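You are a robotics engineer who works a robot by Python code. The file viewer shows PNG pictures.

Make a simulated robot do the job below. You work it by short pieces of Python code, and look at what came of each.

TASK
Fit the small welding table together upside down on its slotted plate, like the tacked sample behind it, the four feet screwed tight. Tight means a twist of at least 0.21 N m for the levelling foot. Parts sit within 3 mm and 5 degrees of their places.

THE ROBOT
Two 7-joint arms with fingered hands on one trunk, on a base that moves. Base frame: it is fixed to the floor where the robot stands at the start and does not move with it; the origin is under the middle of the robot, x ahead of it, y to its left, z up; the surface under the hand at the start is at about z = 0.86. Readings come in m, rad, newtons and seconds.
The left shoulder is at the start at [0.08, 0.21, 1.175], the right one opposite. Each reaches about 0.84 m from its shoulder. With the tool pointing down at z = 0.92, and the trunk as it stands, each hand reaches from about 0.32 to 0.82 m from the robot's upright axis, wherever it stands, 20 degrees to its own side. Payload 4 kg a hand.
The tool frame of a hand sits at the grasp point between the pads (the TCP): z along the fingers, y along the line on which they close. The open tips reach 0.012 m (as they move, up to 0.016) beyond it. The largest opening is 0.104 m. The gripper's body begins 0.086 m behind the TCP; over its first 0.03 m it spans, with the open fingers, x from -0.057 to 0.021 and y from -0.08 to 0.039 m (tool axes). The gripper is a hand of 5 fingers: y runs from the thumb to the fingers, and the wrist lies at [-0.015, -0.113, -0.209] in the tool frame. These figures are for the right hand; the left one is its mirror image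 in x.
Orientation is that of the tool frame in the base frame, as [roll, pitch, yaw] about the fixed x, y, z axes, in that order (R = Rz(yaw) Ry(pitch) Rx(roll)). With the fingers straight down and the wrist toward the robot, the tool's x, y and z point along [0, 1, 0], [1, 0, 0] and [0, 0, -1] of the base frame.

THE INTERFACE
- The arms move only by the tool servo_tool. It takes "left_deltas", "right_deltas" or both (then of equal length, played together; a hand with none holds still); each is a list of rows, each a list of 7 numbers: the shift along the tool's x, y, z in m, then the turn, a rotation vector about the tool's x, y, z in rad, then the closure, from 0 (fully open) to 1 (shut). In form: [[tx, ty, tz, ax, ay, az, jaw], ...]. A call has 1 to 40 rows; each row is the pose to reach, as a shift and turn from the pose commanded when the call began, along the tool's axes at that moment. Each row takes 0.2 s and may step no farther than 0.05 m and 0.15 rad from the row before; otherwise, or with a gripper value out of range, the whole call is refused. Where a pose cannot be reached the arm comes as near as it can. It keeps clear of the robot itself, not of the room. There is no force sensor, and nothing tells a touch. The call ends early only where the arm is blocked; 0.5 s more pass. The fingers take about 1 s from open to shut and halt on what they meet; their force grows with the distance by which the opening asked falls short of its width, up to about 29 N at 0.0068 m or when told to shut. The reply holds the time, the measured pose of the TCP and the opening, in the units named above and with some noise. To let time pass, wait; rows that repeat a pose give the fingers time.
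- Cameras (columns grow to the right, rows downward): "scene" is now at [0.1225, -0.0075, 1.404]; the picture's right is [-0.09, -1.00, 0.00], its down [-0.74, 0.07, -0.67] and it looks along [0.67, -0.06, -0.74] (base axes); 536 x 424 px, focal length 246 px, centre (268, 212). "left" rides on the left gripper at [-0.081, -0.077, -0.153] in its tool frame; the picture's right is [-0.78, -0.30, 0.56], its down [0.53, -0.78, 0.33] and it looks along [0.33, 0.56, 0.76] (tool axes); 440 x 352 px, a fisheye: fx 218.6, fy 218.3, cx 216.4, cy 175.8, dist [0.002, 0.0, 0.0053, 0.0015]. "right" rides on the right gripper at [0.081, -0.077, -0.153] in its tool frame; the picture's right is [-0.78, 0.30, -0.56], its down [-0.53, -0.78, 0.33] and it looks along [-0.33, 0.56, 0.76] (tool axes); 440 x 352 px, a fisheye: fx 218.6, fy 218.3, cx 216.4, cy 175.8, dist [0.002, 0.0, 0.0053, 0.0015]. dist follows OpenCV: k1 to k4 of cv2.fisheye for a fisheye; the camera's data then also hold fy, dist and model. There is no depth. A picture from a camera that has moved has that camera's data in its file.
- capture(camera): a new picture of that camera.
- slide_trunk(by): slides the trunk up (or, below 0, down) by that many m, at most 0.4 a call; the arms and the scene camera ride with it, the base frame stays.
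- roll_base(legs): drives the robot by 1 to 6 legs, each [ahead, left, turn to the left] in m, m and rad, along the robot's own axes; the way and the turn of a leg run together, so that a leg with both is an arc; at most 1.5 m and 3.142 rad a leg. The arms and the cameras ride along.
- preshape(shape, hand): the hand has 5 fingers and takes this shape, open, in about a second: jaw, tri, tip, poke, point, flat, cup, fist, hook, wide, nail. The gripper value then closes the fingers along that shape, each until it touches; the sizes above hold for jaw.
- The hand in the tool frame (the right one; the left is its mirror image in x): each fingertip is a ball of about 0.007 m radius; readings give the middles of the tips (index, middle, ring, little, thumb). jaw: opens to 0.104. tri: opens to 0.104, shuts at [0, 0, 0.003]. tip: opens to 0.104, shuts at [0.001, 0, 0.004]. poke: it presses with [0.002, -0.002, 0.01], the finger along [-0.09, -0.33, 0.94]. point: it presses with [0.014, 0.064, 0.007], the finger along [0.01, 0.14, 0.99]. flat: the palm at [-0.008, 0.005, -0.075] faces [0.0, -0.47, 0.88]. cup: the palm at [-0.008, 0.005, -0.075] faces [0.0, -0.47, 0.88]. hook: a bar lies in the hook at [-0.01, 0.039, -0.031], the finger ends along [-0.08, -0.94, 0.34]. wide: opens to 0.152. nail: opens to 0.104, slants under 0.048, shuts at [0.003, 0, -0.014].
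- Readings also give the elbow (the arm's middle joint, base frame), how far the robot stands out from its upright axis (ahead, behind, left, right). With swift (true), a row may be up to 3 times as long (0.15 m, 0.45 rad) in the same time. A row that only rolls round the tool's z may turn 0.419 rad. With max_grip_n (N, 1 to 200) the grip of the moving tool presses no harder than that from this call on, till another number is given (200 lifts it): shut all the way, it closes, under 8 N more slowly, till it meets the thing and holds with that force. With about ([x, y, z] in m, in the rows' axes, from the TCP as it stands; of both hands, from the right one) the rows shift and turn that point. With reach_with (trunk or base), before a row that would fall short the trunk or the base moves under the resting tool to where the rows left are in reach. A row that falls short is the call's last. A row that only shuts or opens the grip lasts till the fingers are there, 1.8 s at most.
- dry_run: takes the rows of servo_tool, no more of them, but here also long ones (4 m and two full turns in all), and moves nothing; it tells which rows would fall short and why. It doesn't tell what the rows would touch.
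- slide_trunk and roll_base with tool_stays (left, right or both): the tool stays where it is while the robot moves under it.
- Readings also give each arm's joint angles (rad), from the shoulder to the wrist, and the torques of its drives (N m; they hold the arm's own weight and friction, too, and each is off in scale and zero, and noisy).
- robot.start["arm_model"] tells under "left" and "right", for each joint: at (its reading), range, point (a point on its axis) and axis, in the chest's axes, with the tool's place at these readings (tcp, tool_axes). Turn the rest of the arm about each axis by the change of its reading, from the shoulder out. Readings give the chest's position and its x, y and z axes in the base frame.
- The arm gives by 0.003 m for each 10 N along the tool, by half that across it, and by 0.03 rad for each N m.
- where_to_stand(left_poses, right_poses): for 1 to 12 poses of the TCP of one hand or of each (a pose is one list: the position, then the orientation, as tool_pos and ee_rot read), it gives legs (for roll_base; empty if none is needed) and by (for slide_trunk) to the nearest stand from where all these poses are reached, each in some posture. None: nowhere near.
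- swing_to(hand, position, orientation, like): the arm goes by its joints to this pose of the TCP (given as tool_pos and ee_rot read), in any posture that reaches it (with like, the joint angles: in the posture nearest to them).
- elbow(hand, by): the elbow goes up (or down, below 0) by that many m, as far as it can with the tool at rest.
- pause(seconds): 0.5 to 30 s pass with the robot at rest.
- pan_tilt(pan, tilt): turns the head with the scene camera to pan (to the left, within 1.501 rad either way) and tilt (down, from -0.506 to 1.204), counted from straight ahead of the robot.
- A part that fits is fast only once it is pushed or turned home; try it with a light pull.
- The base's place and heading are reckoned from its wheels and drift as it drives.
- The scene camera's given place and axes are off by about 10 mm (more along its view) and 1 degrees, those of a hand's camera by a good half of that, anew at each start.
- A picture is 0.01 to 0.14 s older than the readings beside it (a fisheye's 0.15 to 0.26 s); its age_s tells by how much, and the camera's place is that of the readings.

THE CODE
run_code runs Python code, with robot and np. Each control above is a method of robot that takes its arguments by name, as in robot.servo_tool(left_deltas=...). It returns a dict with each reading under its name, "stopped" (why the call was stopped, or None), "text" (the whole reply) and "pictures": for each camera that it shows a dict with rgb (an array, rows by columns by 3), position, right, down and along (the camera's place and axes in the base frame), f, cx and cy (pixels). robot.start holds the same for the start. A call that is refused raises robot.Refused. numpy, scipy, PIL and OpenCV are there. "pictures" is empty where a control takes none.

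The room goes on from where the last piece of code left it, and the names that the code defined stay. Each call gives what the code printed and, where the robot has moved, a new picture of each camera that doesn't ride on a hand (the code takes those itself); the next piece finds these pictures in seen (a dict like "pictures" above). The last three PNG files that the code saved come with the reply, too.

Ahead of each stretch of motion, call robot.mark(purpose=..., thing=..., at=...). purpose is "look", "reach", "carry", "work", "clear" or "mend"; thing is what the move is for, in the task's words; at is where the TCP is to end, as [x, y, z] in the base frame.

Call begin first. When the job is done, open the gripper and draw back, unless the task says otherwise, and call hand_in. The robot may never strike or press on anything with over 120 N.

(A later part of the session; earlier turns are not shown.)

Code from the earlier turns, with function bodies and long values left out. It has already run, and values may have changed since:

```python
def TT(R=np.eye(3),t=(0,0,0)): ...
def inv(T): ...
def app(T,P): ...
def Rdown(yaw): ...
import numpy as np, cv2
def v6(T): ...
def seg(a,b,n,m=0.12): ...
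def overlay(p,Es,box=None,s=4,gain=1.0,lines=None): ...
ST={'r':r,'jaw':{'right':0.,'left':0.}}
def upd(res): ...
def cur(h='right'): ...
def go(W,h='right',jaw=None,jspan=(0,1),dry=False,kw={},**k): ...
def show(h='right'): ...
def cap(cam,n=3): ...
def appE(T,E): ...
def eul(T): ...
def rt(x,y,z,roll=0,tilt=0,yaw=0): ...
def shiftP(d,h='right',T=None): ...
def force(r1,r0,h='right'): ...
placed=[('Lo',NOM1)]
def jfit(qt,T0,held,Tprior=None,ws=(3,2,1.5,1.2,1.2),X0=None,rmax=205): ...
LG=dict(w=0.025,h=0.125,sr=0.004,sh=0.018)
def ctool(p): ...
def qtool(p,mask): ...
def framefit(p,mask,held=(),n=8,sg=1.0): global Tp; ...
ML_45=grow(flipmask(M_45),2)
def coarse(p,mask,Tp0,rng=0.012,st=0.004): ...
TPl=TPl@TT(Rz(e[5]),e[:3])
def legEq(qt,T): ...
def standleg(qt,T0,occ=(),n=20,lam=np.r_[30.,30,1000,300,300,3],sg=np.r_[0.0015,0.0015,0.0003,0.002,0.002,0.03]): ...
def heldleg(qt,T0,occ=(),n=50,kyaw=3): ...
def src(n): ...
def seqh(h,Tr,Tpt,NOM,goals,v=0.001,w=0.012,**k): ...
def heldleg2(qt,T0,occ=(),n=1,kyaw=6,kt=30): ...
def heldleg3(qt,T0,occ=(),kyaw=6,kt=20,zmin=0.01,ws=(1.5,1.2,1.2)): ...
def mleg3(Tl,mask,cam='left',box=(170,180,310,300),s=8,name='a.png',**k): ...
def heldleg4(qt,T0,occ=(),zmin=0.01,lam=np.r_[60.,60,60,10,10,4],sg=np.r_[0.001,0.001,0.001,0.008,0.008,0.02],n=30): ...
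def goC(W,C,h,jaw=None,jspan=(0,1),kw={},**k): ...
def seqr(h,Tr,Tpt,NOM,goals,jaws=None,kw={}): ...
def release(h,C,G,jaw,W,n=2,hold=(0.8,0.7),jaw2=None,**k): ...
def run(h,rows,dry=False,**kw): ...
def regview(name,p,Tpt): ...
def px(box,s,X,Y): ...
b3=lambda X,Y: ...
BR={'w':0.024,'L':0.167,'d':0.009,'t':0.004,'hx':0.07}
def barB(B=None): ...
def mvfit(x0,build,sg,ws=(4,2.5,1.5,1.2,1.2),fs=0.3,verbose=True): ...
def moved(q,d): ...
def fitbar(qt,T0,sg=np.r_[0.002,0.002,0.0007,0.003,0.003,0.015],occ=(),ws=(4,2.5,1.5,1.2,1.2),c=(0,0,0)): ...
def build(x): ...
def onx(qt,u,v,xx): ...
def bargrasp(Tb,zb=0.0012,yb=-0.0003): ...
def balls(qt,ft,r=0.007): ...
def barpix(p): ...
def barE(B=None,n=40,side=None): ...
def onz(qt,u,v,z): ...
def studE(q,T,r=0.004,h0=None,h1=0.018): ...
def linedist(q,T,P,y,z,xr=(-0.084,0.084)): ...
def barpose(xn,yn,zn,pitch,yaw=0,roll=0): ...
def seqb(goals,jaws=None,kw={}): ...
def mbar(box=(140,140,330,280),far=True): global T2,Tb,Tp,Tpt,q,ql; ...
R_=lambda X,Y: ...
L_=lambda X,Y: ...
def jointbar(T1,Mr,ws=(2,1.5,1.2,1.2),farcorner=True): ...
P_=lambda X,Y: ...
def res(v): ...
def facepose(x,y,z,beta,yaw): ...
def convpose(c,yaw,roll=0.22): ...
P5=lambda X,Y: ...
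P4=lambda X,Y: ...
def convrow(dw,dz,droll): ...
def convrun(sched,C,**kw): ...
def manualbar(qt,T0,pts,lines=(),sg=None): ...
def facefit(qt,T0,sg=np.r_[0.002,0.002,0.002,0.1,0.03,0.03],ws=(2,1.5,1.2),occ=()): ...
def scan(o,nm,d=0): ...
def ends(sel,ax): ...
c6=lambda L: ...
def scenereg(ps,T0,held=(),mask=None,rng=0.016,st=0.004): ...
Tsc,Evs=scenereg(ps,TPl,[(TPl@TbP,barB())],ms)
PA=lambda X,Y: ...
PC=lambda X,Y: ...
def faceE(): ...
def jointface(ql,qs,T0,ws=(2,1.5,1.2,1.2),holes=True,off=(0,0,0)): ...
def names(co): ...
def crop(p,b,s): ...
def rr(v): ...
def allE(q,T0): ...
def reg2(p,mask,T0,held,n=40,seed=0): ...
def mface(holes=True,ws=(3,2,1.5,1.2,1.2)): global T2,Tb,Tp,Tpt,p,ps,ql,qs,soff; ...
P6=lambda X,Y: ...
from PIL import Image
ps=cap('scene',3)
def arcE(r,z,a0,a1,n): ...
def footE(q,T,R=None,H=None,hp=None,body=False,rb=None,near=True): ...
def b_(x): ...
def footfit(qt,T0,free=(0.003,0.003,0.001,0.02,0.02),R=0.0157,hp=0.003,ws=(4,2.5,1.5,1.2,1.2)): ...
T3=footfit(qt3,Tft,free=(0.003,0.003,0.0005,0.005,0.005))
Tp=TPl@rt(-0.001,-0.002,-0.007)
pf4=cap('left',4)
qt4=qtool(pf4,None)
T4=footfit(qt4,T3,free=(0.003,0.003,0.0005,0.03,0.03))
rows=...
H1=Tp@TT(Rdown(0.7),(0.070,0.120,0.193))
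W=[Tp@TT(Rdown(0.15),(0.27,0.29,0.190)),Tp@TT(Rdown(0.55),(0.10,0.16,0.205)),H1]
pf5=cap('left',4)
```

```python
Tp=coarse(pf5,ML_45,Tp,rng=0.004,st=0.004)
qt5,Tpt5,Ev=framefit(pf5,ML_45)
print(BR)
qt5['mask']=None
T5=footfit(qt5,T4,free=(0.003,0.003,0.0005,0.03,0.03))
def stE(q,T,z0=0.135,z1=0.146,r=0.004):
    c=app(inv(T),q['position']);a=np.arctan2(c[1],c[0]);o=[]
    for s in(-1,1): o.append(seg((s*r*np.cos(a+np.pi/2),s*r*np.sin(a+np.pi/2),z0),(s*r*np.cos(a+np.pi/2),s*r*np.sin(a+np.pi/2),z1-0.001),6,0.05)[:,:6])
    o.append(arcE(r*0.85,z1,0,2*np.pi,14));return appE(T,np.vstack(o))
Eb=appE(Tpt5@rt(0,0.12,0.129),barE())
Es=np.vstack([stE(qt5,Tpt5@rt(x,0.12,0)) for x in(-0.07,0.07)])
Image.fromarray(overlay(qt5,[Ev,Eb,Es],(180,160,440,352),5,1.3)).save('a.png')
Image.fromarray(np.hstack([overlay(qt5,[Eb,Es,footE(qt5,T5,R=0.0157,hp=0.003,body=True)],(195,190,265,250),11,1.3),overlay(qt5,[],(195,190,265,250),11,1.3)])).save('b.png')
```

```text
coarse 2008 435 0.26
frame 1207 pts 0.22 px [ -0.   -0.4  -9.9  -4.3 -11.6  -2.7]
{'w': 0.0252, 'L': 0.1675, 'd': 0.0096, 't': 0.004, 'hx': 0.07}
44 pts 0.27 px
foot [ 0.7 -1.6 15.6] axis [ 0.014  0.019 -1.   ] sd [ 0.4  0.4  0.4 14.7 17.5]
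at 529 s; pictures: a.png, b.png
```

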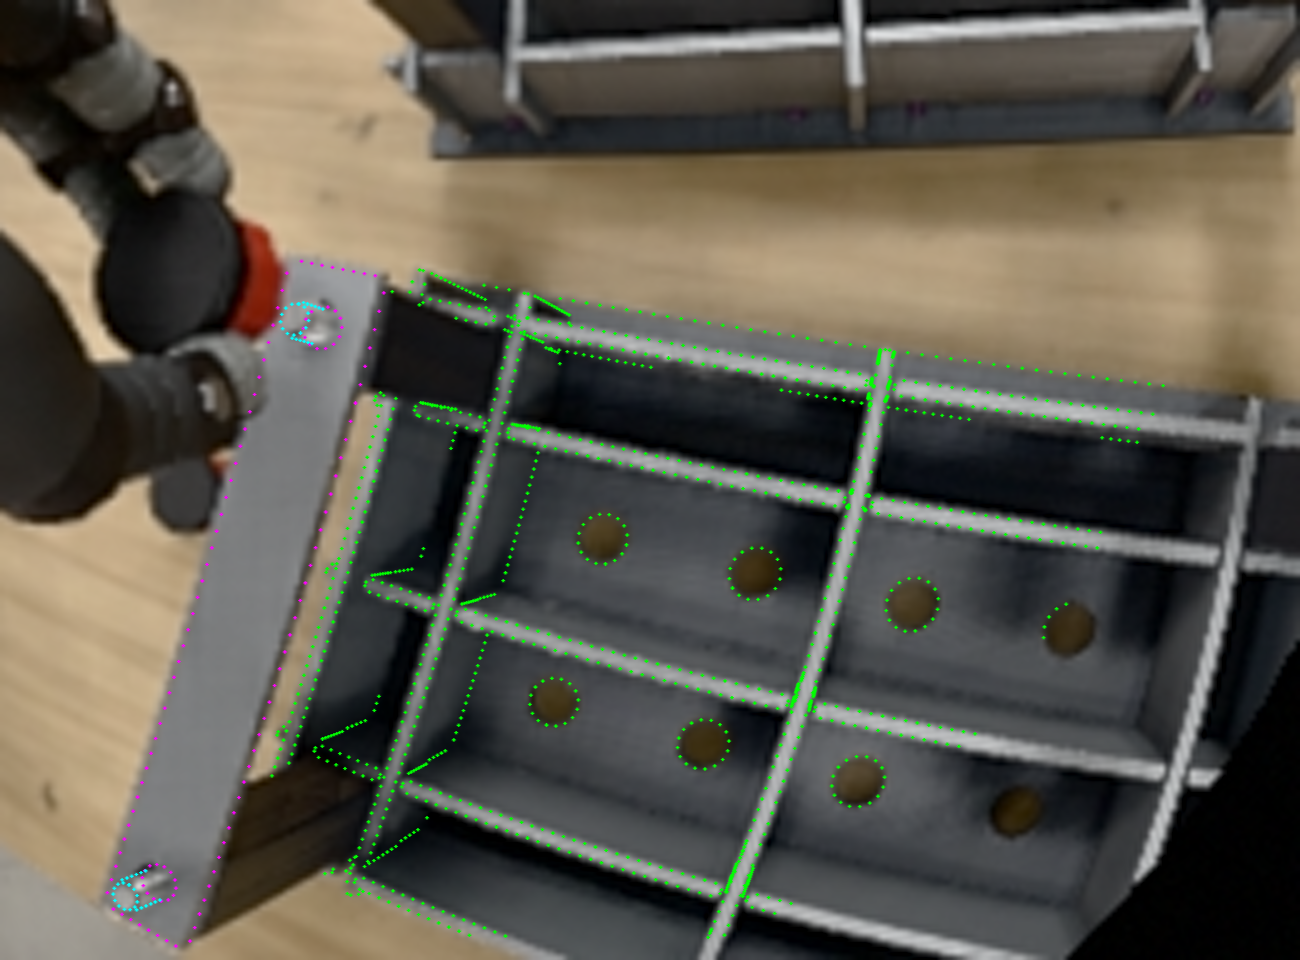

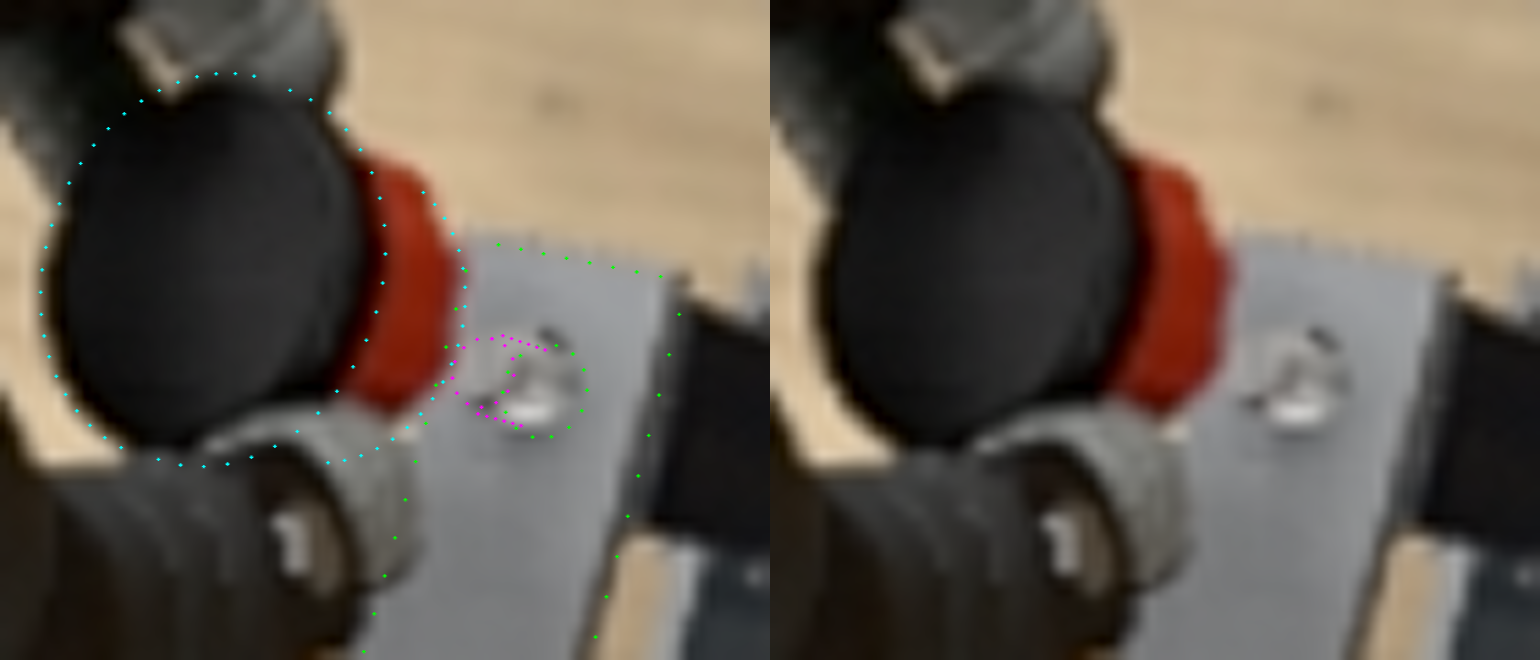

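```python
pf5=cap('left',10);qt5=qtool(pf5,ML_45)
def barfit(qt,Tpt,y,sg=(0.002,0.002,0.0005,0.01),held=()):
    B2=dict(BR);B2['w']=0.0245
    def b_(x):
        T=Tpt@rt(x[0],y+x[1],0.129+x[2],0,0,x[3]);E=appE(T,barE(B2)[:96])
        return [(qt,E)]
    x,s=mvfit([0,0,0,0],b_,sg,ws=(2.5,1.5,1.2,1.2));T=rt(x[0],y+x[1],0.129+x[2],0,0,x[3])
    print('bar',(x*1000).round(1),(s*1000).round(1),'holes',(app(T,np.array([[0.07,0,0.004],[-0.07,0,0.004]]))*1000).round(1).tolist());return T
TB=barfit(qt5,Tpt5,0.12)
def stretch(p,box,s,lo=None,hi=None):
    c=cv2.resize(p['rgb'][box[1]:box[3],box[0]:box[2]].astype(np.float32),None,fx=s,fy=s,interpolation=cv2.INTER_CUBIC)
    return np.clip((c-lo)/(hi-lo)*255,0,255).astype(np.uint8)
q_=dict(qt5);q_['rgb']=np.clip((qt5['rgb']-100)*3.0,0,255)
Eb=appE(Tpt5@TB,barE());Es=stE(qt5,Tpt5@rt(*app(TB,np.array([0.07,0,0]))[:2],0))
Image.fromarray(np.hstack([overlay(q_,[Eb,Es],(228,208,260,238),24,1.0),overlay(q_,[],(228,208,260,238),24,1.0)])).save('b.png')
Es=stE(qt5,Tpt5@rt(*app(TB,np.array([-0.07,0,0]))[:2],0))
Image.fromarray(np.hstack([overlay(q_,[Eb,Es],(194,322,226,352),24,1.0),overlay(q_,[],(194,322,226,352),24,1.0)])).save('a.png')
```

```text
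77 pts 0.32 px
bar [ 0.7  0.7  1.1 -6.7] [0.2 0.2 0.4 2.4] holes [[70.7, 120.2, 134.1], [-69.3, 121.2, 134.1]]
at 529 s; pictures: b.png, a.png
```

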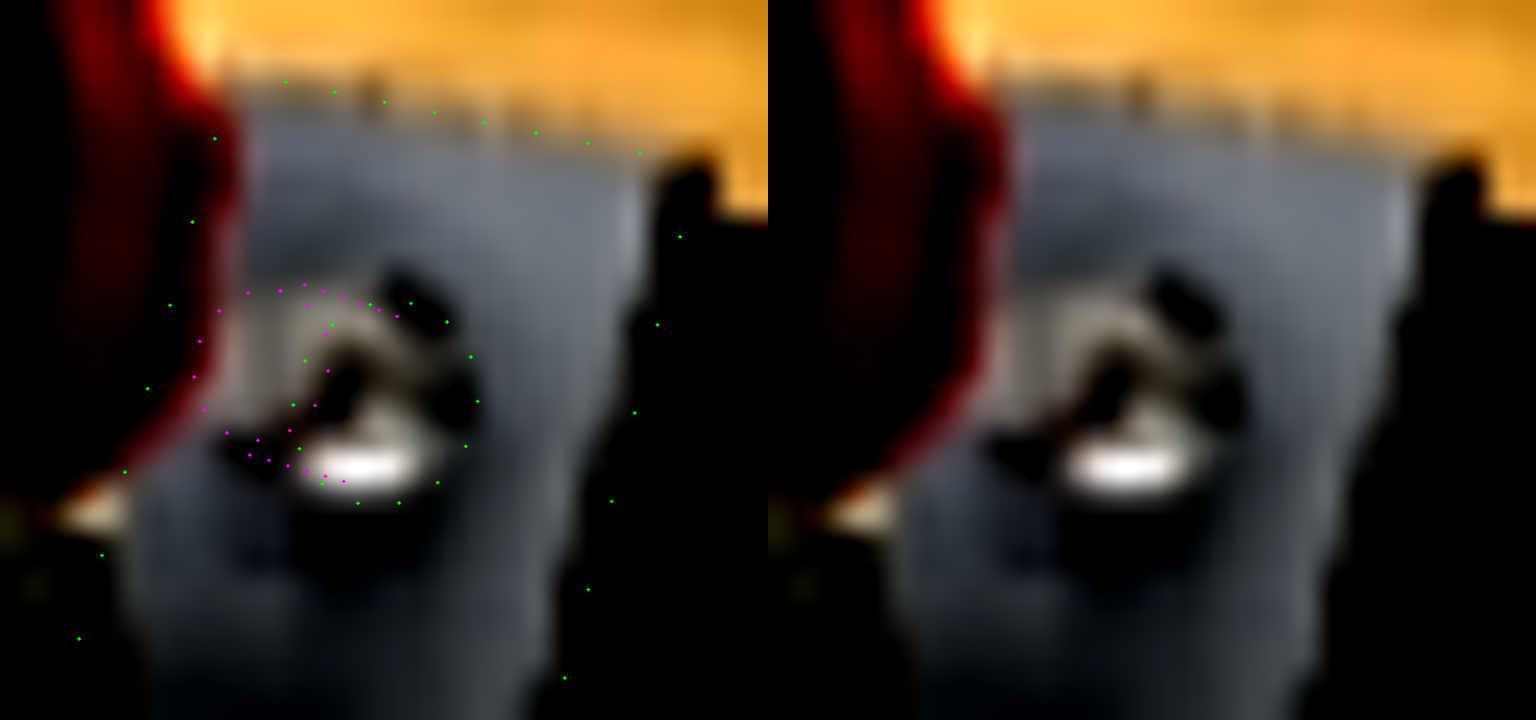

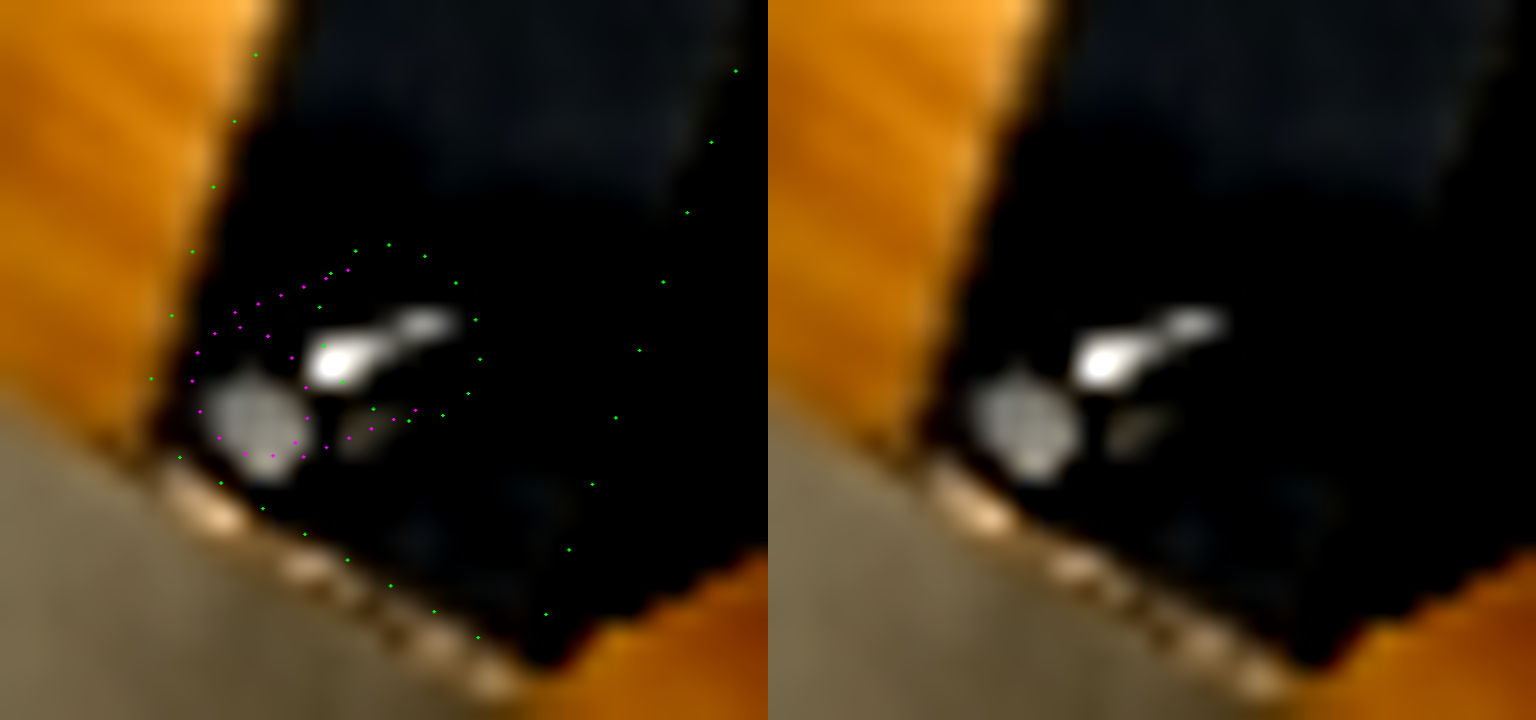

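```python
def footgoal(Tft,sx,sy,zb,yaw,T=None):
    """tool pose (tool upright in the plate frame) that puts the foot's bottom centre at (sx,sy,zb)"""
    T=Tp if T is None else T
    R=Rdown(yaw);return T@TT(R,np.array([sx,sy,zb])-R@Tft[:3,3])
SFL=(0.0710,0.1200)
print('foot now in P',(app(inv(Tpt5),T5[:3,3])*1000).round(1), 'tool',eul(inv(Tpt5)))
G=footgoal(T5,*SFL,0.1495,0.7)
# relative to the pose of the picture
print(eul(inv(cur('left'))@G))
go([G],'left',v=0.012);show('left')
pf6=cap('left',6);qt6,Tpt6,Ev=framefit(pf6,ML_45)
TB6=barfit(qt6,Tpt6,0.12);qt6['mask']=None
T6f=footfit(qt6,T5,free=(0.003,0.003,0.0005,0.03,0.03))
print('foot now in P',(app(inv(Tpt6),T6f[:3,3])*1000).round(1),'axis',(inv(Tpt6)[:3,:3]@T6f[:3,2]).round(3))
Eb=appE(Tpt6@TB6,barE());Es=stE(qt6,Tpt6@rt(*SFL,0))
Image.fromarray(np.hstack([overlay(qt6,[Eb,Es,footE(qt6,T6f,R=0.0157,hp=0.003,body=True)],(195,190,265,250),11,1.3),overlay(qt6,[],(195,190,265,250),11,1.3)])).save('b.png')
```

```text
foot now in P [ 70.9 117.7 177.4] tool [   72.7   118.1   193.     -1.9 -3131.7  -868.1]
[ 2.5  2.  28.7 -4.5 -8.8  4.5]
left P: [ 71.1 119.9 156.9] rpy [-0.52 -0.26 40.16] open 21.7 q [ 0.34  0.54 -1.21  1.5  -0.13 -1.9   1.83] tau [ 0.1  9.6  2.8  4.7 -0.8 -0.4  0.1] elbow [-0.11  0.34  0.31] t 530.5
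frame 1105 pts 0.23 px [ -0.   -2.4  -9.2  -4.1 -11.9  -1.9]
63 pts 0.29 px
bar [ 1.1  1.   0.7 -1.8] [0.2 0.3 0.5 1.8] holes [[71.1, 120.9, 133.7], [-68.9, 121.1, 133.7]]
44 pts 0.23 px
foot [ 0.8 -1.4 15.7] axis [ 0.013  0.017 -1.   ] sd [ 0.4  0.4  0.4 14.3 17.3]
foot now in P [ 72.1 122.  148.6] axis [0.003 0.016 1.   ]
at 531 s; pictures: scene, b.png
```

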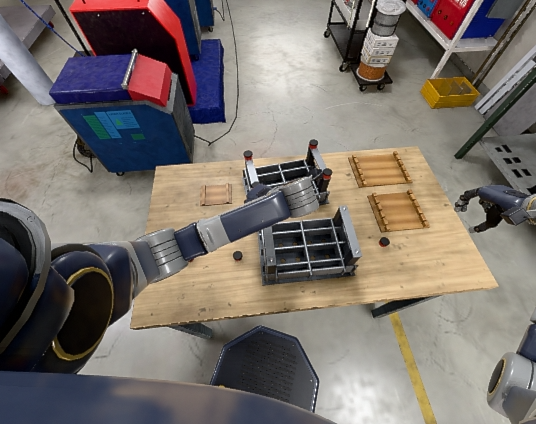

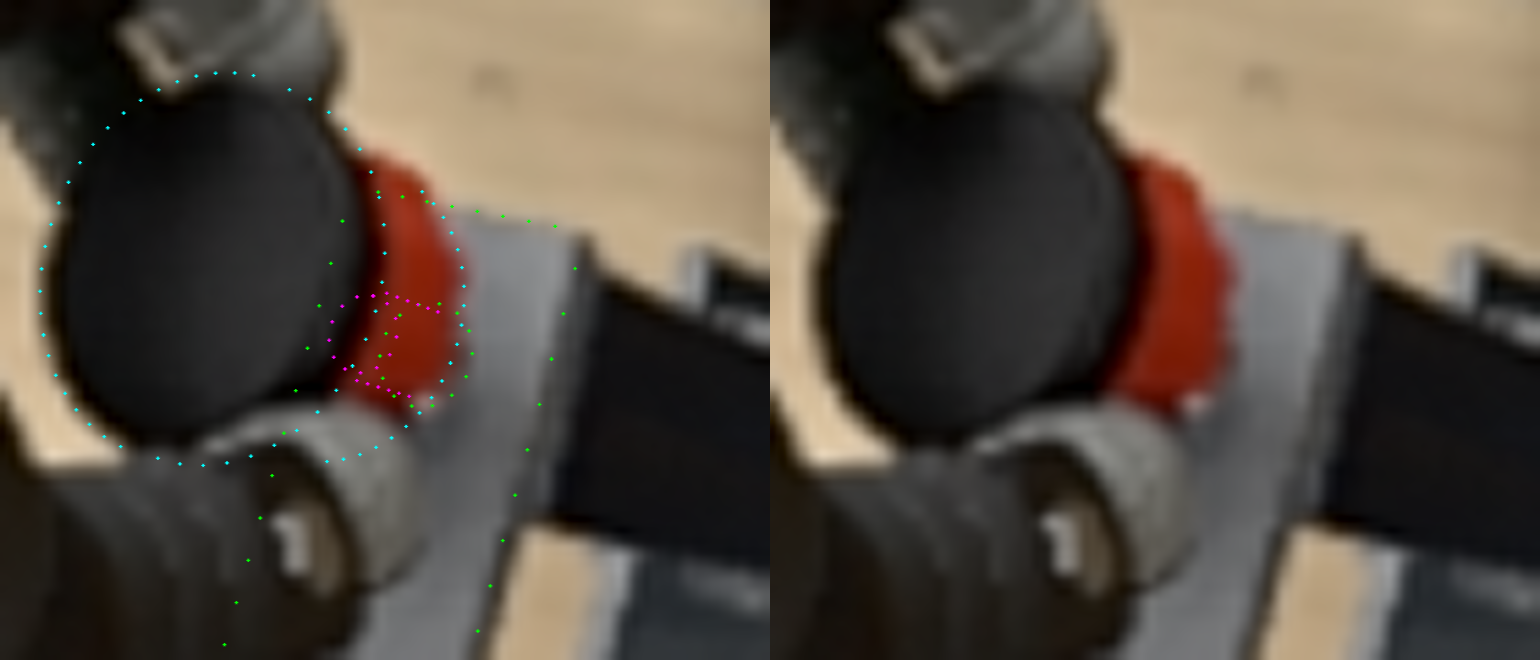

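```python
def look(h,T0,y,mask,sxy=None,show_=True,fit=True):
    global Tp
    p=cap(h,6);qt,Tpt,Ev=framefit(p,mask)
    TB=barfit(qt,Tpt,y);qt['mask']=None
    Tf=footfit(qt,T0,free=(0.003,0.003,0.0005,0.03,0.03)) if fit else T0
    print('foot in P',(app(inv(Tpt),Tf[:3,3])*1000).round(1),'axis',(inv(Tpt)[:3,:3]@Tf[:3,2]).round(3),'tool in P',(inv(Tpt)[:3,3]*1000).round(1))
    Es=[appE(Tpt@TB,barE()),footE(qt,Tf,R=0.0157,hp=0.003,body=True)]
    box=(190,185,270,255) if h=='left' else (163,185,243,255)
    Image.fromarray(np.hstack([overlay(qt,Es,box,10,1.3),overlay(qt,[],box,10,1.3)])).save('b.png')
    return p,qt,Tpt,TB,Tf
r_free=dict(ST['r'])
C=cur('left')
go([shiftP(np.array([-0.0009,-0.0015,-0.0005]),'left',C),shiftP(np.array([-0.0009,-0.0015,-0.002]),'left',C)],'left',v=0.002,nmin=3);show('left')
pf7,qt7,Tpt7,TB7,T7f=look('left',T6f,0.12,ML_45)
print(force(ST['r'],r_free,'left'))
```

```text
left P: [ 69.7 118.8 156.5] rpy [-0.52 -0.44 40.27] open 21.8 q [ 0.33  0.54 -1.2   1.49 -0.13 -1.89  1.83] tau [ 0.6  8.2  2.3  4.2 -0.4 -0.4 -0. ] elbow [-0.11  0.35  0.32] t 531.6
frame 1142 pts 0.21 px [ -3.8  -0.2  -7.3  -4.6 -10.8  -5.3]
37 pts 0.17 px
bar [ 1.3 -0.9  0.   2.6] [0.2 0.3 0.5 3. ] holes [[71.3, 119.2, 133.0], [-68.7, 118.9, 133.0]]
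44 pts 0.17 px
foot [ 1.  -1.  15.9] axis [ 0.015  0.01  -1.   ] sd [ 0.4  0.4  0.4 13.4 16.2]
foot in P [ 72.2 120.9 146.3] axis [-0.002  0.014  1.   ] tool in P [ 73.6 120.7 162.2]
[-0.3  0.3 -2.9]
at 532 s; pictures: scene, b.png
```

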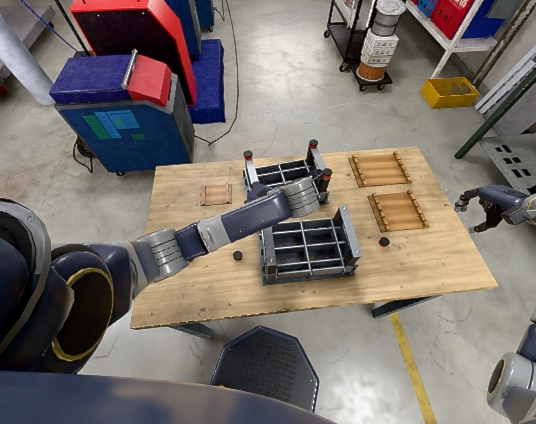

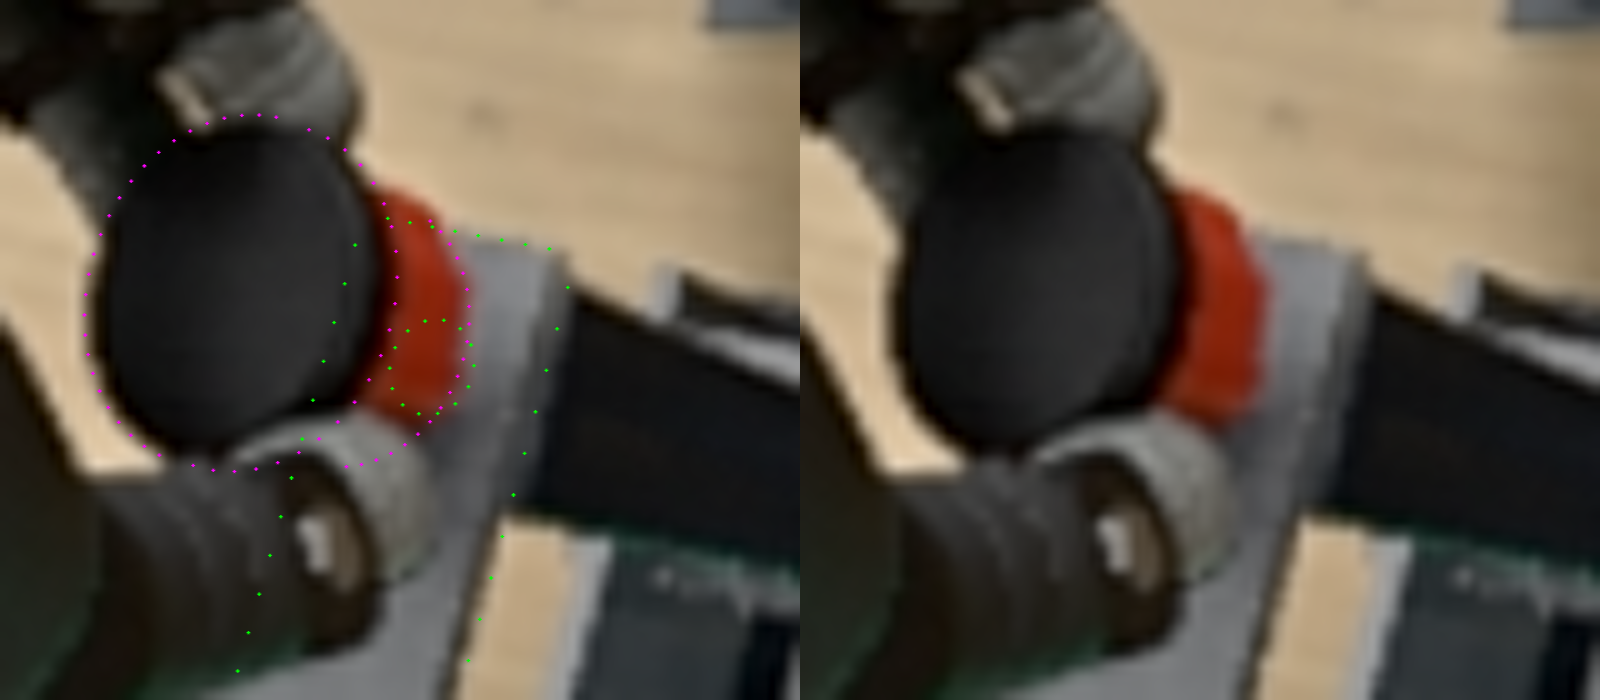

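```python
def relP(d,h,Tpt): 
    """shift given in plate axes -> tool axes"""
    return Tpt[:3,:3]@np.array(d,float)
rows=[list(relP(d,'left',Tpt7))+[0,0,0,1.0] for d in [(-0.0008,-0.0005,-0.0003),(-0.0009,-0.0005,-0.0015),(-0.0009,-0.0005,-0.003),(-0.0009,-0.0005,-0.0045)]]
run('left',rows);show('left')
pf8,qt8,Tpt8,TB8,T8f=look('left',T7f,0.12,ML_45)
print(force(ST['r'],r_free,'left'),np.array(ST['r']['left_fingertips'])[[0,1,4]]*1000)
```

```text
left P: [ 69.2 119.5 154.9] rpy [-0.69 -0.43 40.22] open 22.6 q [ 0.33  0.53 -1.2   1.49 -0.14 -1.89  1.83] tau [ 0.3  6.2  1.7  2.1  0.3 -0.1 -0. ] elbow [-0.11  0.35  0.31] t 532.6
frame 1135 pts 0.22 px [ -0.6  -1.1  -7.8  -4.1 -12.2  -1.4]
62 pts 0.28 px
bar [ 1.   1.1  0.7 -2.6] [0.2 0.3 0.5 1.9] holes [[71.0, 120.9, 133.7], [-69.0, 121.3, 133.7]]
44 pts 0.18 px
foot [ 1.4 -0.7 15.9] axis [ 0.025  0.024 -0.999] sd [ 0.4  0.4  0.4 12.9 15.8]
foot in P [ 71.2 121.2 145.5] axis [-0.001  0.031  1.   ] tool in P [ 72.5 120.6 161.4]
[  0.5   0.  -11. ] [[ -8.   17.    3.2]
 [  9.   17.9   4.7]
 [  1.1 -19.7   2.5]]
at 533 s; pictures: scene, b.png
```

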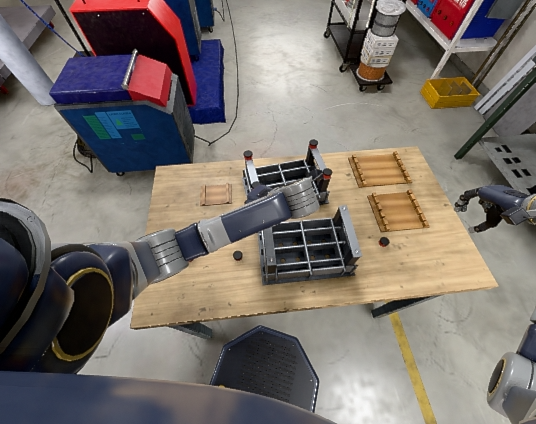

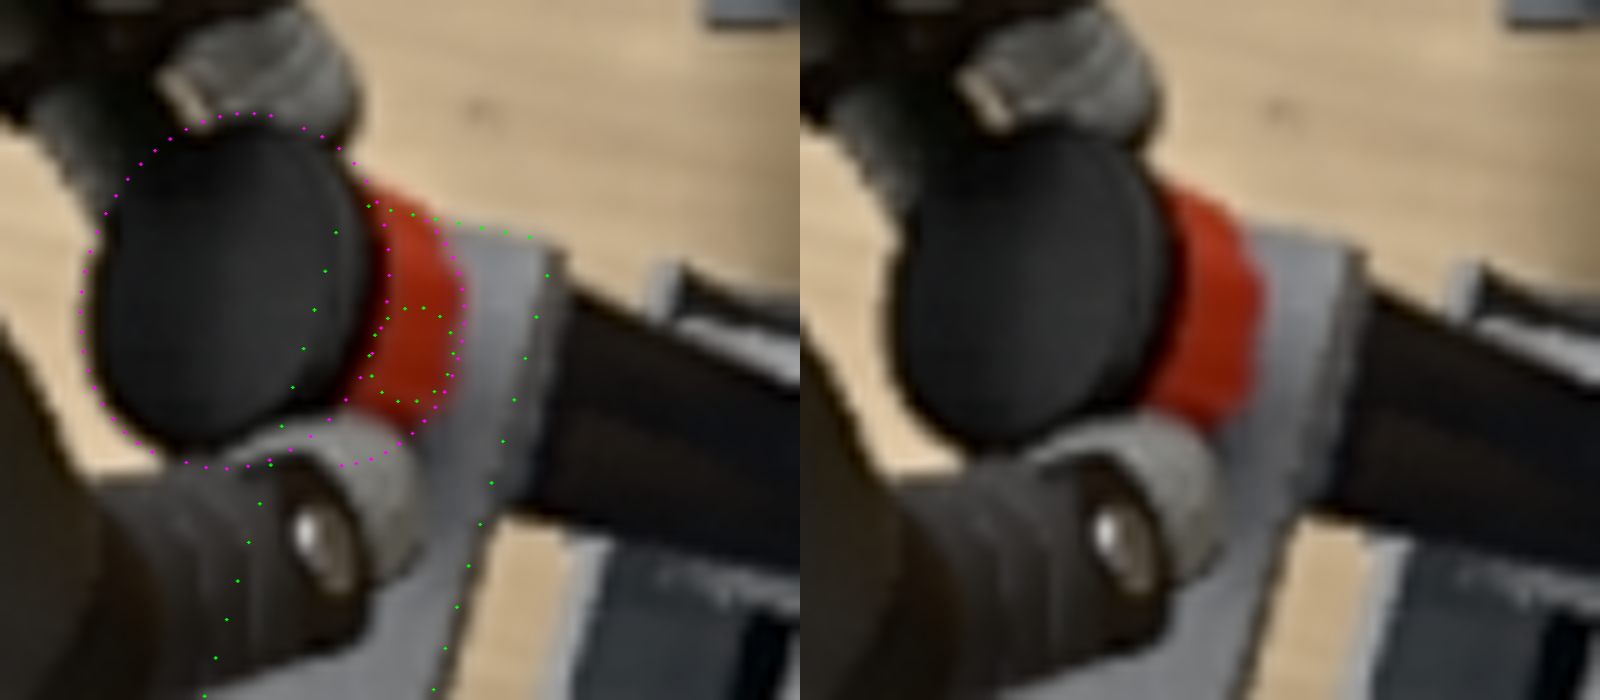

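```python
robot.mark(purpose='work',thing='levelling foot',at=cur('left')[:3,3].round(3).tolist())
run('left',[[0,0,0,0,0,a,1.0] for a in (0.12,0.35,0.6,0.85,1.08,1.2)]);show('left')
pf9,qt9,Tpt9,TB9,T9f=look('left',T8f,0.12,ML_45)
print(np.array(ST['r']['left_fingertips'])[[0,1,4]]*1000)
Image.fromarray(crop(pf9,(0,0,440,352),2.5)).save('a.png')
```

```text
left P: [ 68.8 118.6 155.2] rpy [ -0.23  -1.07 -28.65] open 22.4 q [ 1.08  0.69 -1.84  1.79  0.19 -1.09  0.84] tau [ 1.1  6.3  1.2  3.   0.1 -0.2  0. ] elbow [-0.12  0.47  0.35] t 534.2
frame 1456 pts 0.20 px [ -3.9  -1.2  -5.8   0.2 -11.4 -34.5]
80 pts 0.34 px
bar [ 1.9  1.1  1.3 -0.1] [0.2 0.1 0.4 1.2] holes [[71.9, 121.1, 134.3], [-68.1, 121.1, 134.3]]
46 pts 0.24 px
foot [ 1.6 -0.  16.1] axis [ 0.069  0.028 -0.997] sd [ 0.4  0.4  0.4 12.9 14.5]
foot in P [ 72.7 121.9 142.3] axis [0.048 0.061 0.997] tool in P [ 71.8 120.6 158.4]
[[ -8.   17.    3.2]
 [  9.   17.9   4.7]
 [  0.7 -18.8   3. ]]
at 534 s; pictures: scene, b.png, a.png
```

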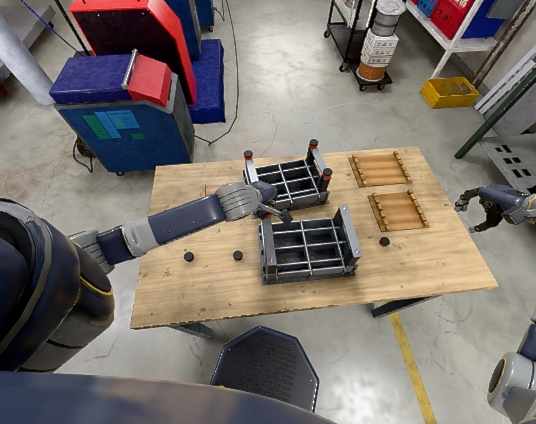

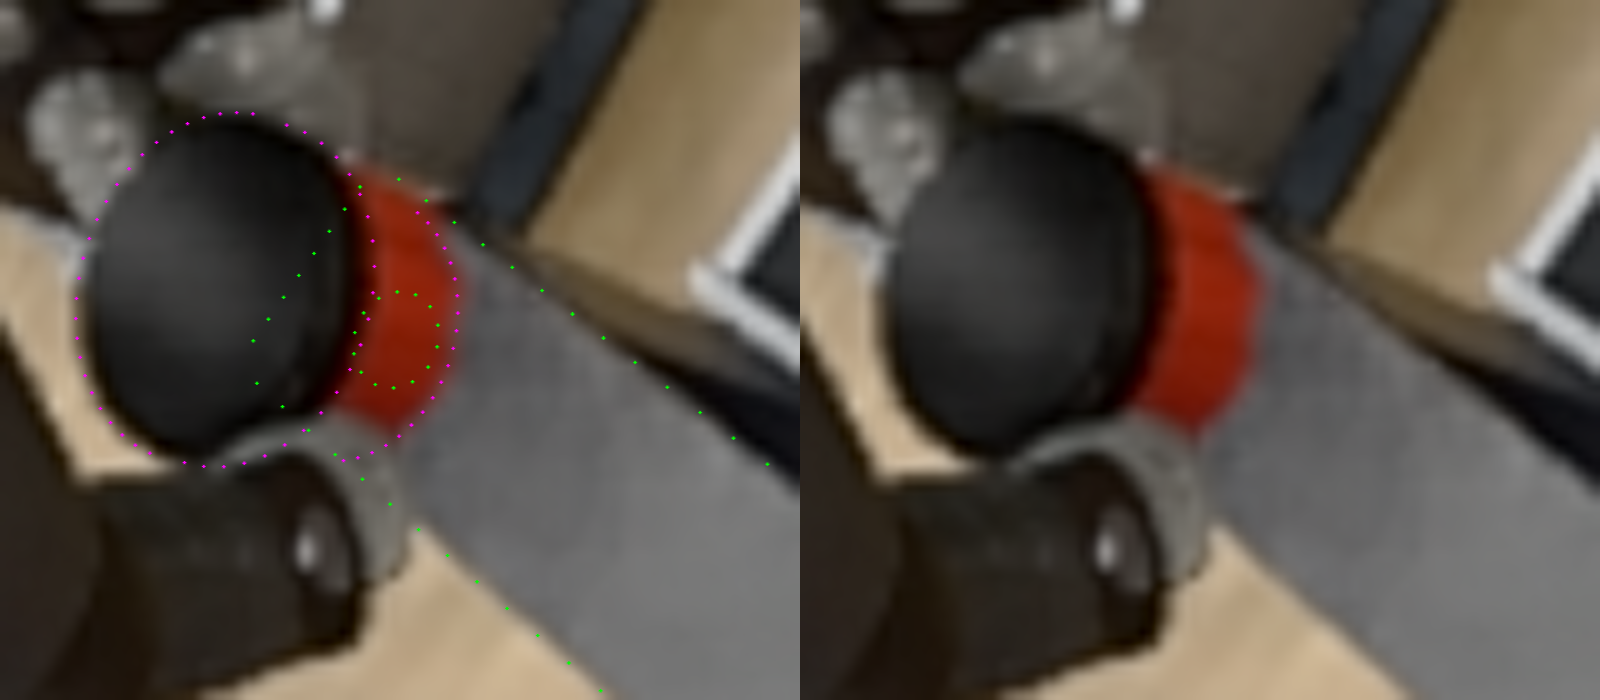

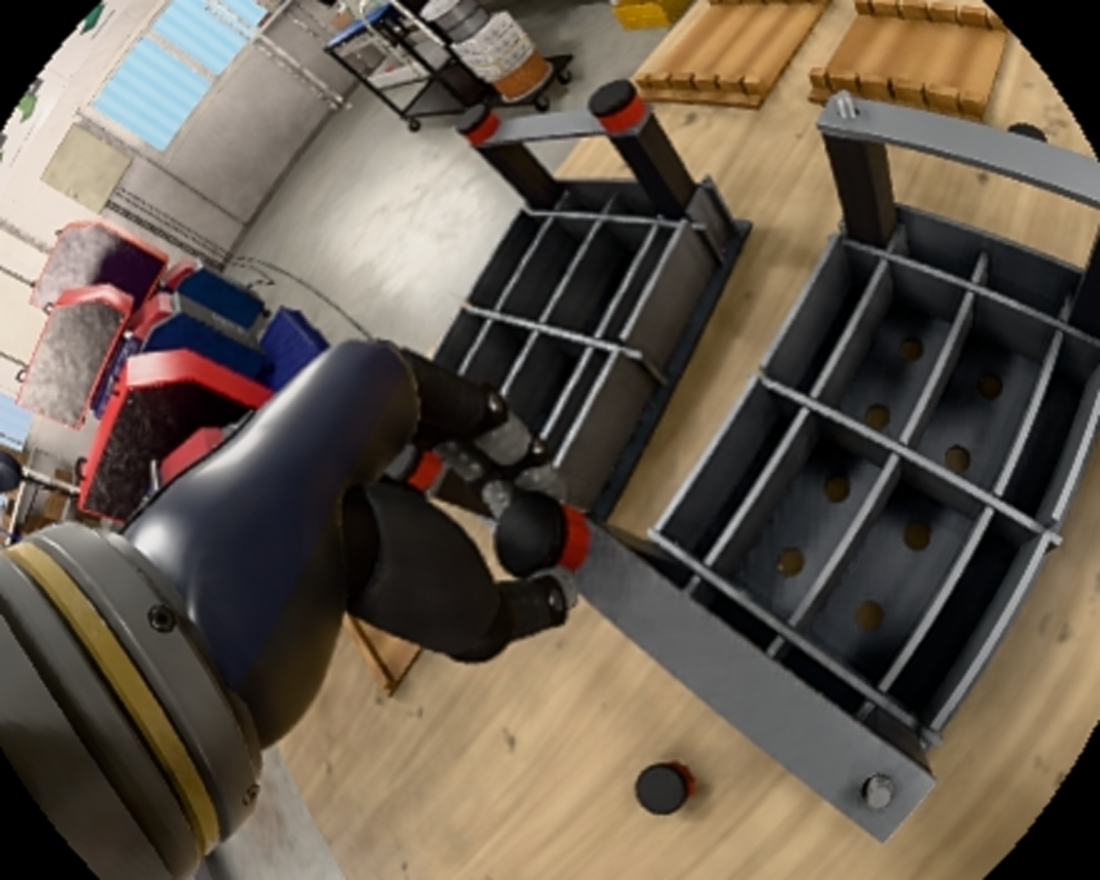

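```python
qt9['mask']=ML_45
c=jfit(qt9,Tpt9,[],Tpt9);print(c[3])
Es=np.vstack([stE(qt9,Tpt9@rt(x,y,0)) for x in(-0.07,0.07) for y in (-0.12,0.12)])
Eb=np.vstack([appE(Tpt9@rt(0,y,0.129),barE()) for y in (-0.12,0.12)])
Image.fromarray(overlay(qt9,[c[4],Eb,Es],(190,20,440,352),4,1.3)).save('a.png')
ps2=cap('scene',8)
Image.fromarray(crop(ps2,(240,170,380,300),8)).save('c.png')
print(eul(inv(TPl)@ctool(pf9)),eul(inv(TPl)@cur('left')),eul(inv(TPl)@ctool(pf8)))
```

```text
1458 pts 0.20 px
[   70.2   116.9   153.4    23.   3139.  -2072.4] [   68.8   118.6   155.2    18.6  3137.6 -2070.9] [  70.1  120.   154.    12.  3130.8 -869.3]
at 534 s; pictures: a.png, c.png
```

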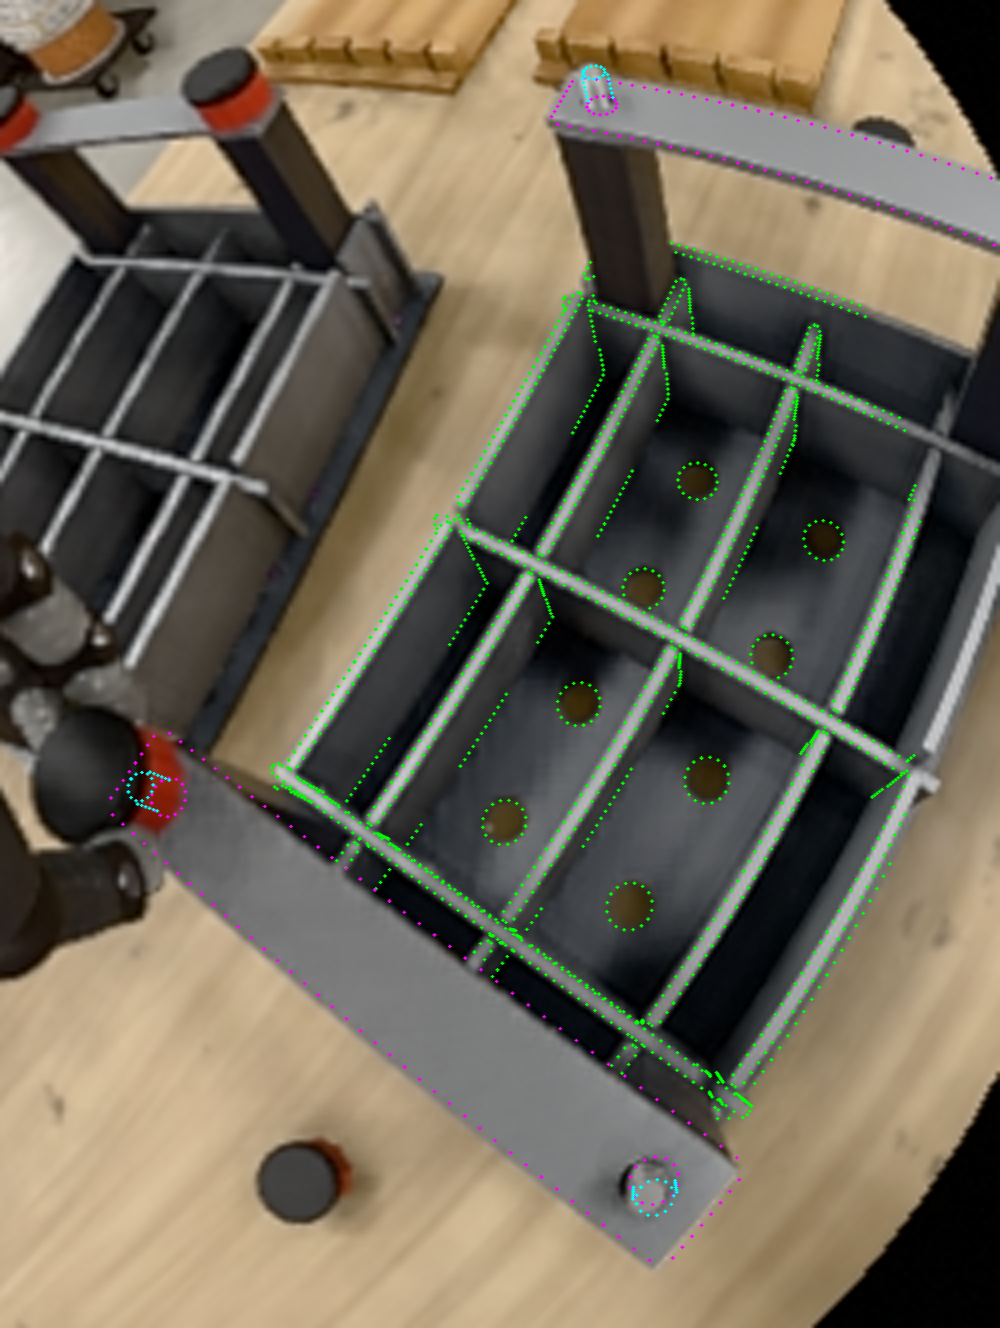

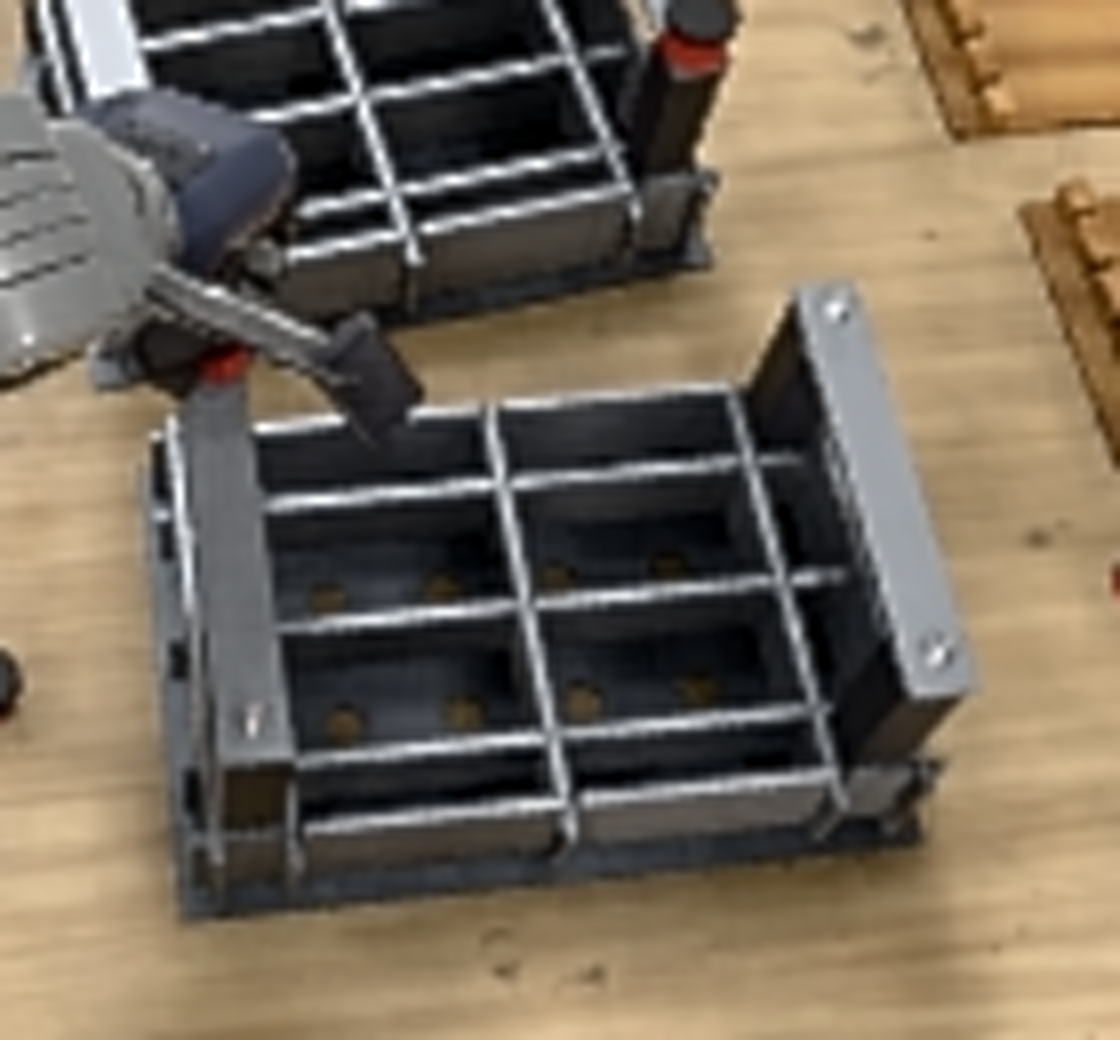

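```python
m=np.zeros(ps2['rgb'].shape[:2],bool);m[170:228,230:296]=True
print('mask sense',ML_45.mean())
Ta,_=scenereg(ps,Tsc,rng=0.008)
Tb,_=scenereg(ps2,Tsc,mask=m,rng=0.008)
print(eul(inv(Ta)@Tb))
```

```text
mask sense 0.22193956611570248
scene 2091 pts 0.30 px [ 0.4 -0.2 -1.1  5.4 -0.3  1. ]
scene 2071 pts 0.34 px [ 1.1  0.2 -1.9  1.5 13.   0.5]
[ 0.7  0.4 -0.8 -3.9 13.3 -0.5]
at 534 s; pictures: none, as the robot has not moved
```

```python
def g_(im,g=0.6): return np.clip((im/255.)**g*255,0,255).astype(np.uint8)
a=np.hstack([g_(crop(pf5,(225,115,270,160),14)),g_(crop(pf9,(225,22,270,67),14))])
b=np.hstack([g_(crop(pf9,(243,293,288,338),14)),g_(crop(pf5,(388,8,433,53),14))])
Image.fromarray(np.vstack([a,b])).save('a.png')
Image.fromarray(np.vstack([np.hstack([g_(crop(p,(192,188,248,244),12)) for p in (pf6,pf7)]),np.hstack([g_(crop(p,(192,188,248,244),12)) for p in (pf8,pf9)])])).save('b.png')
```

```text
at 534 s; pictures: a.png, b.png
```

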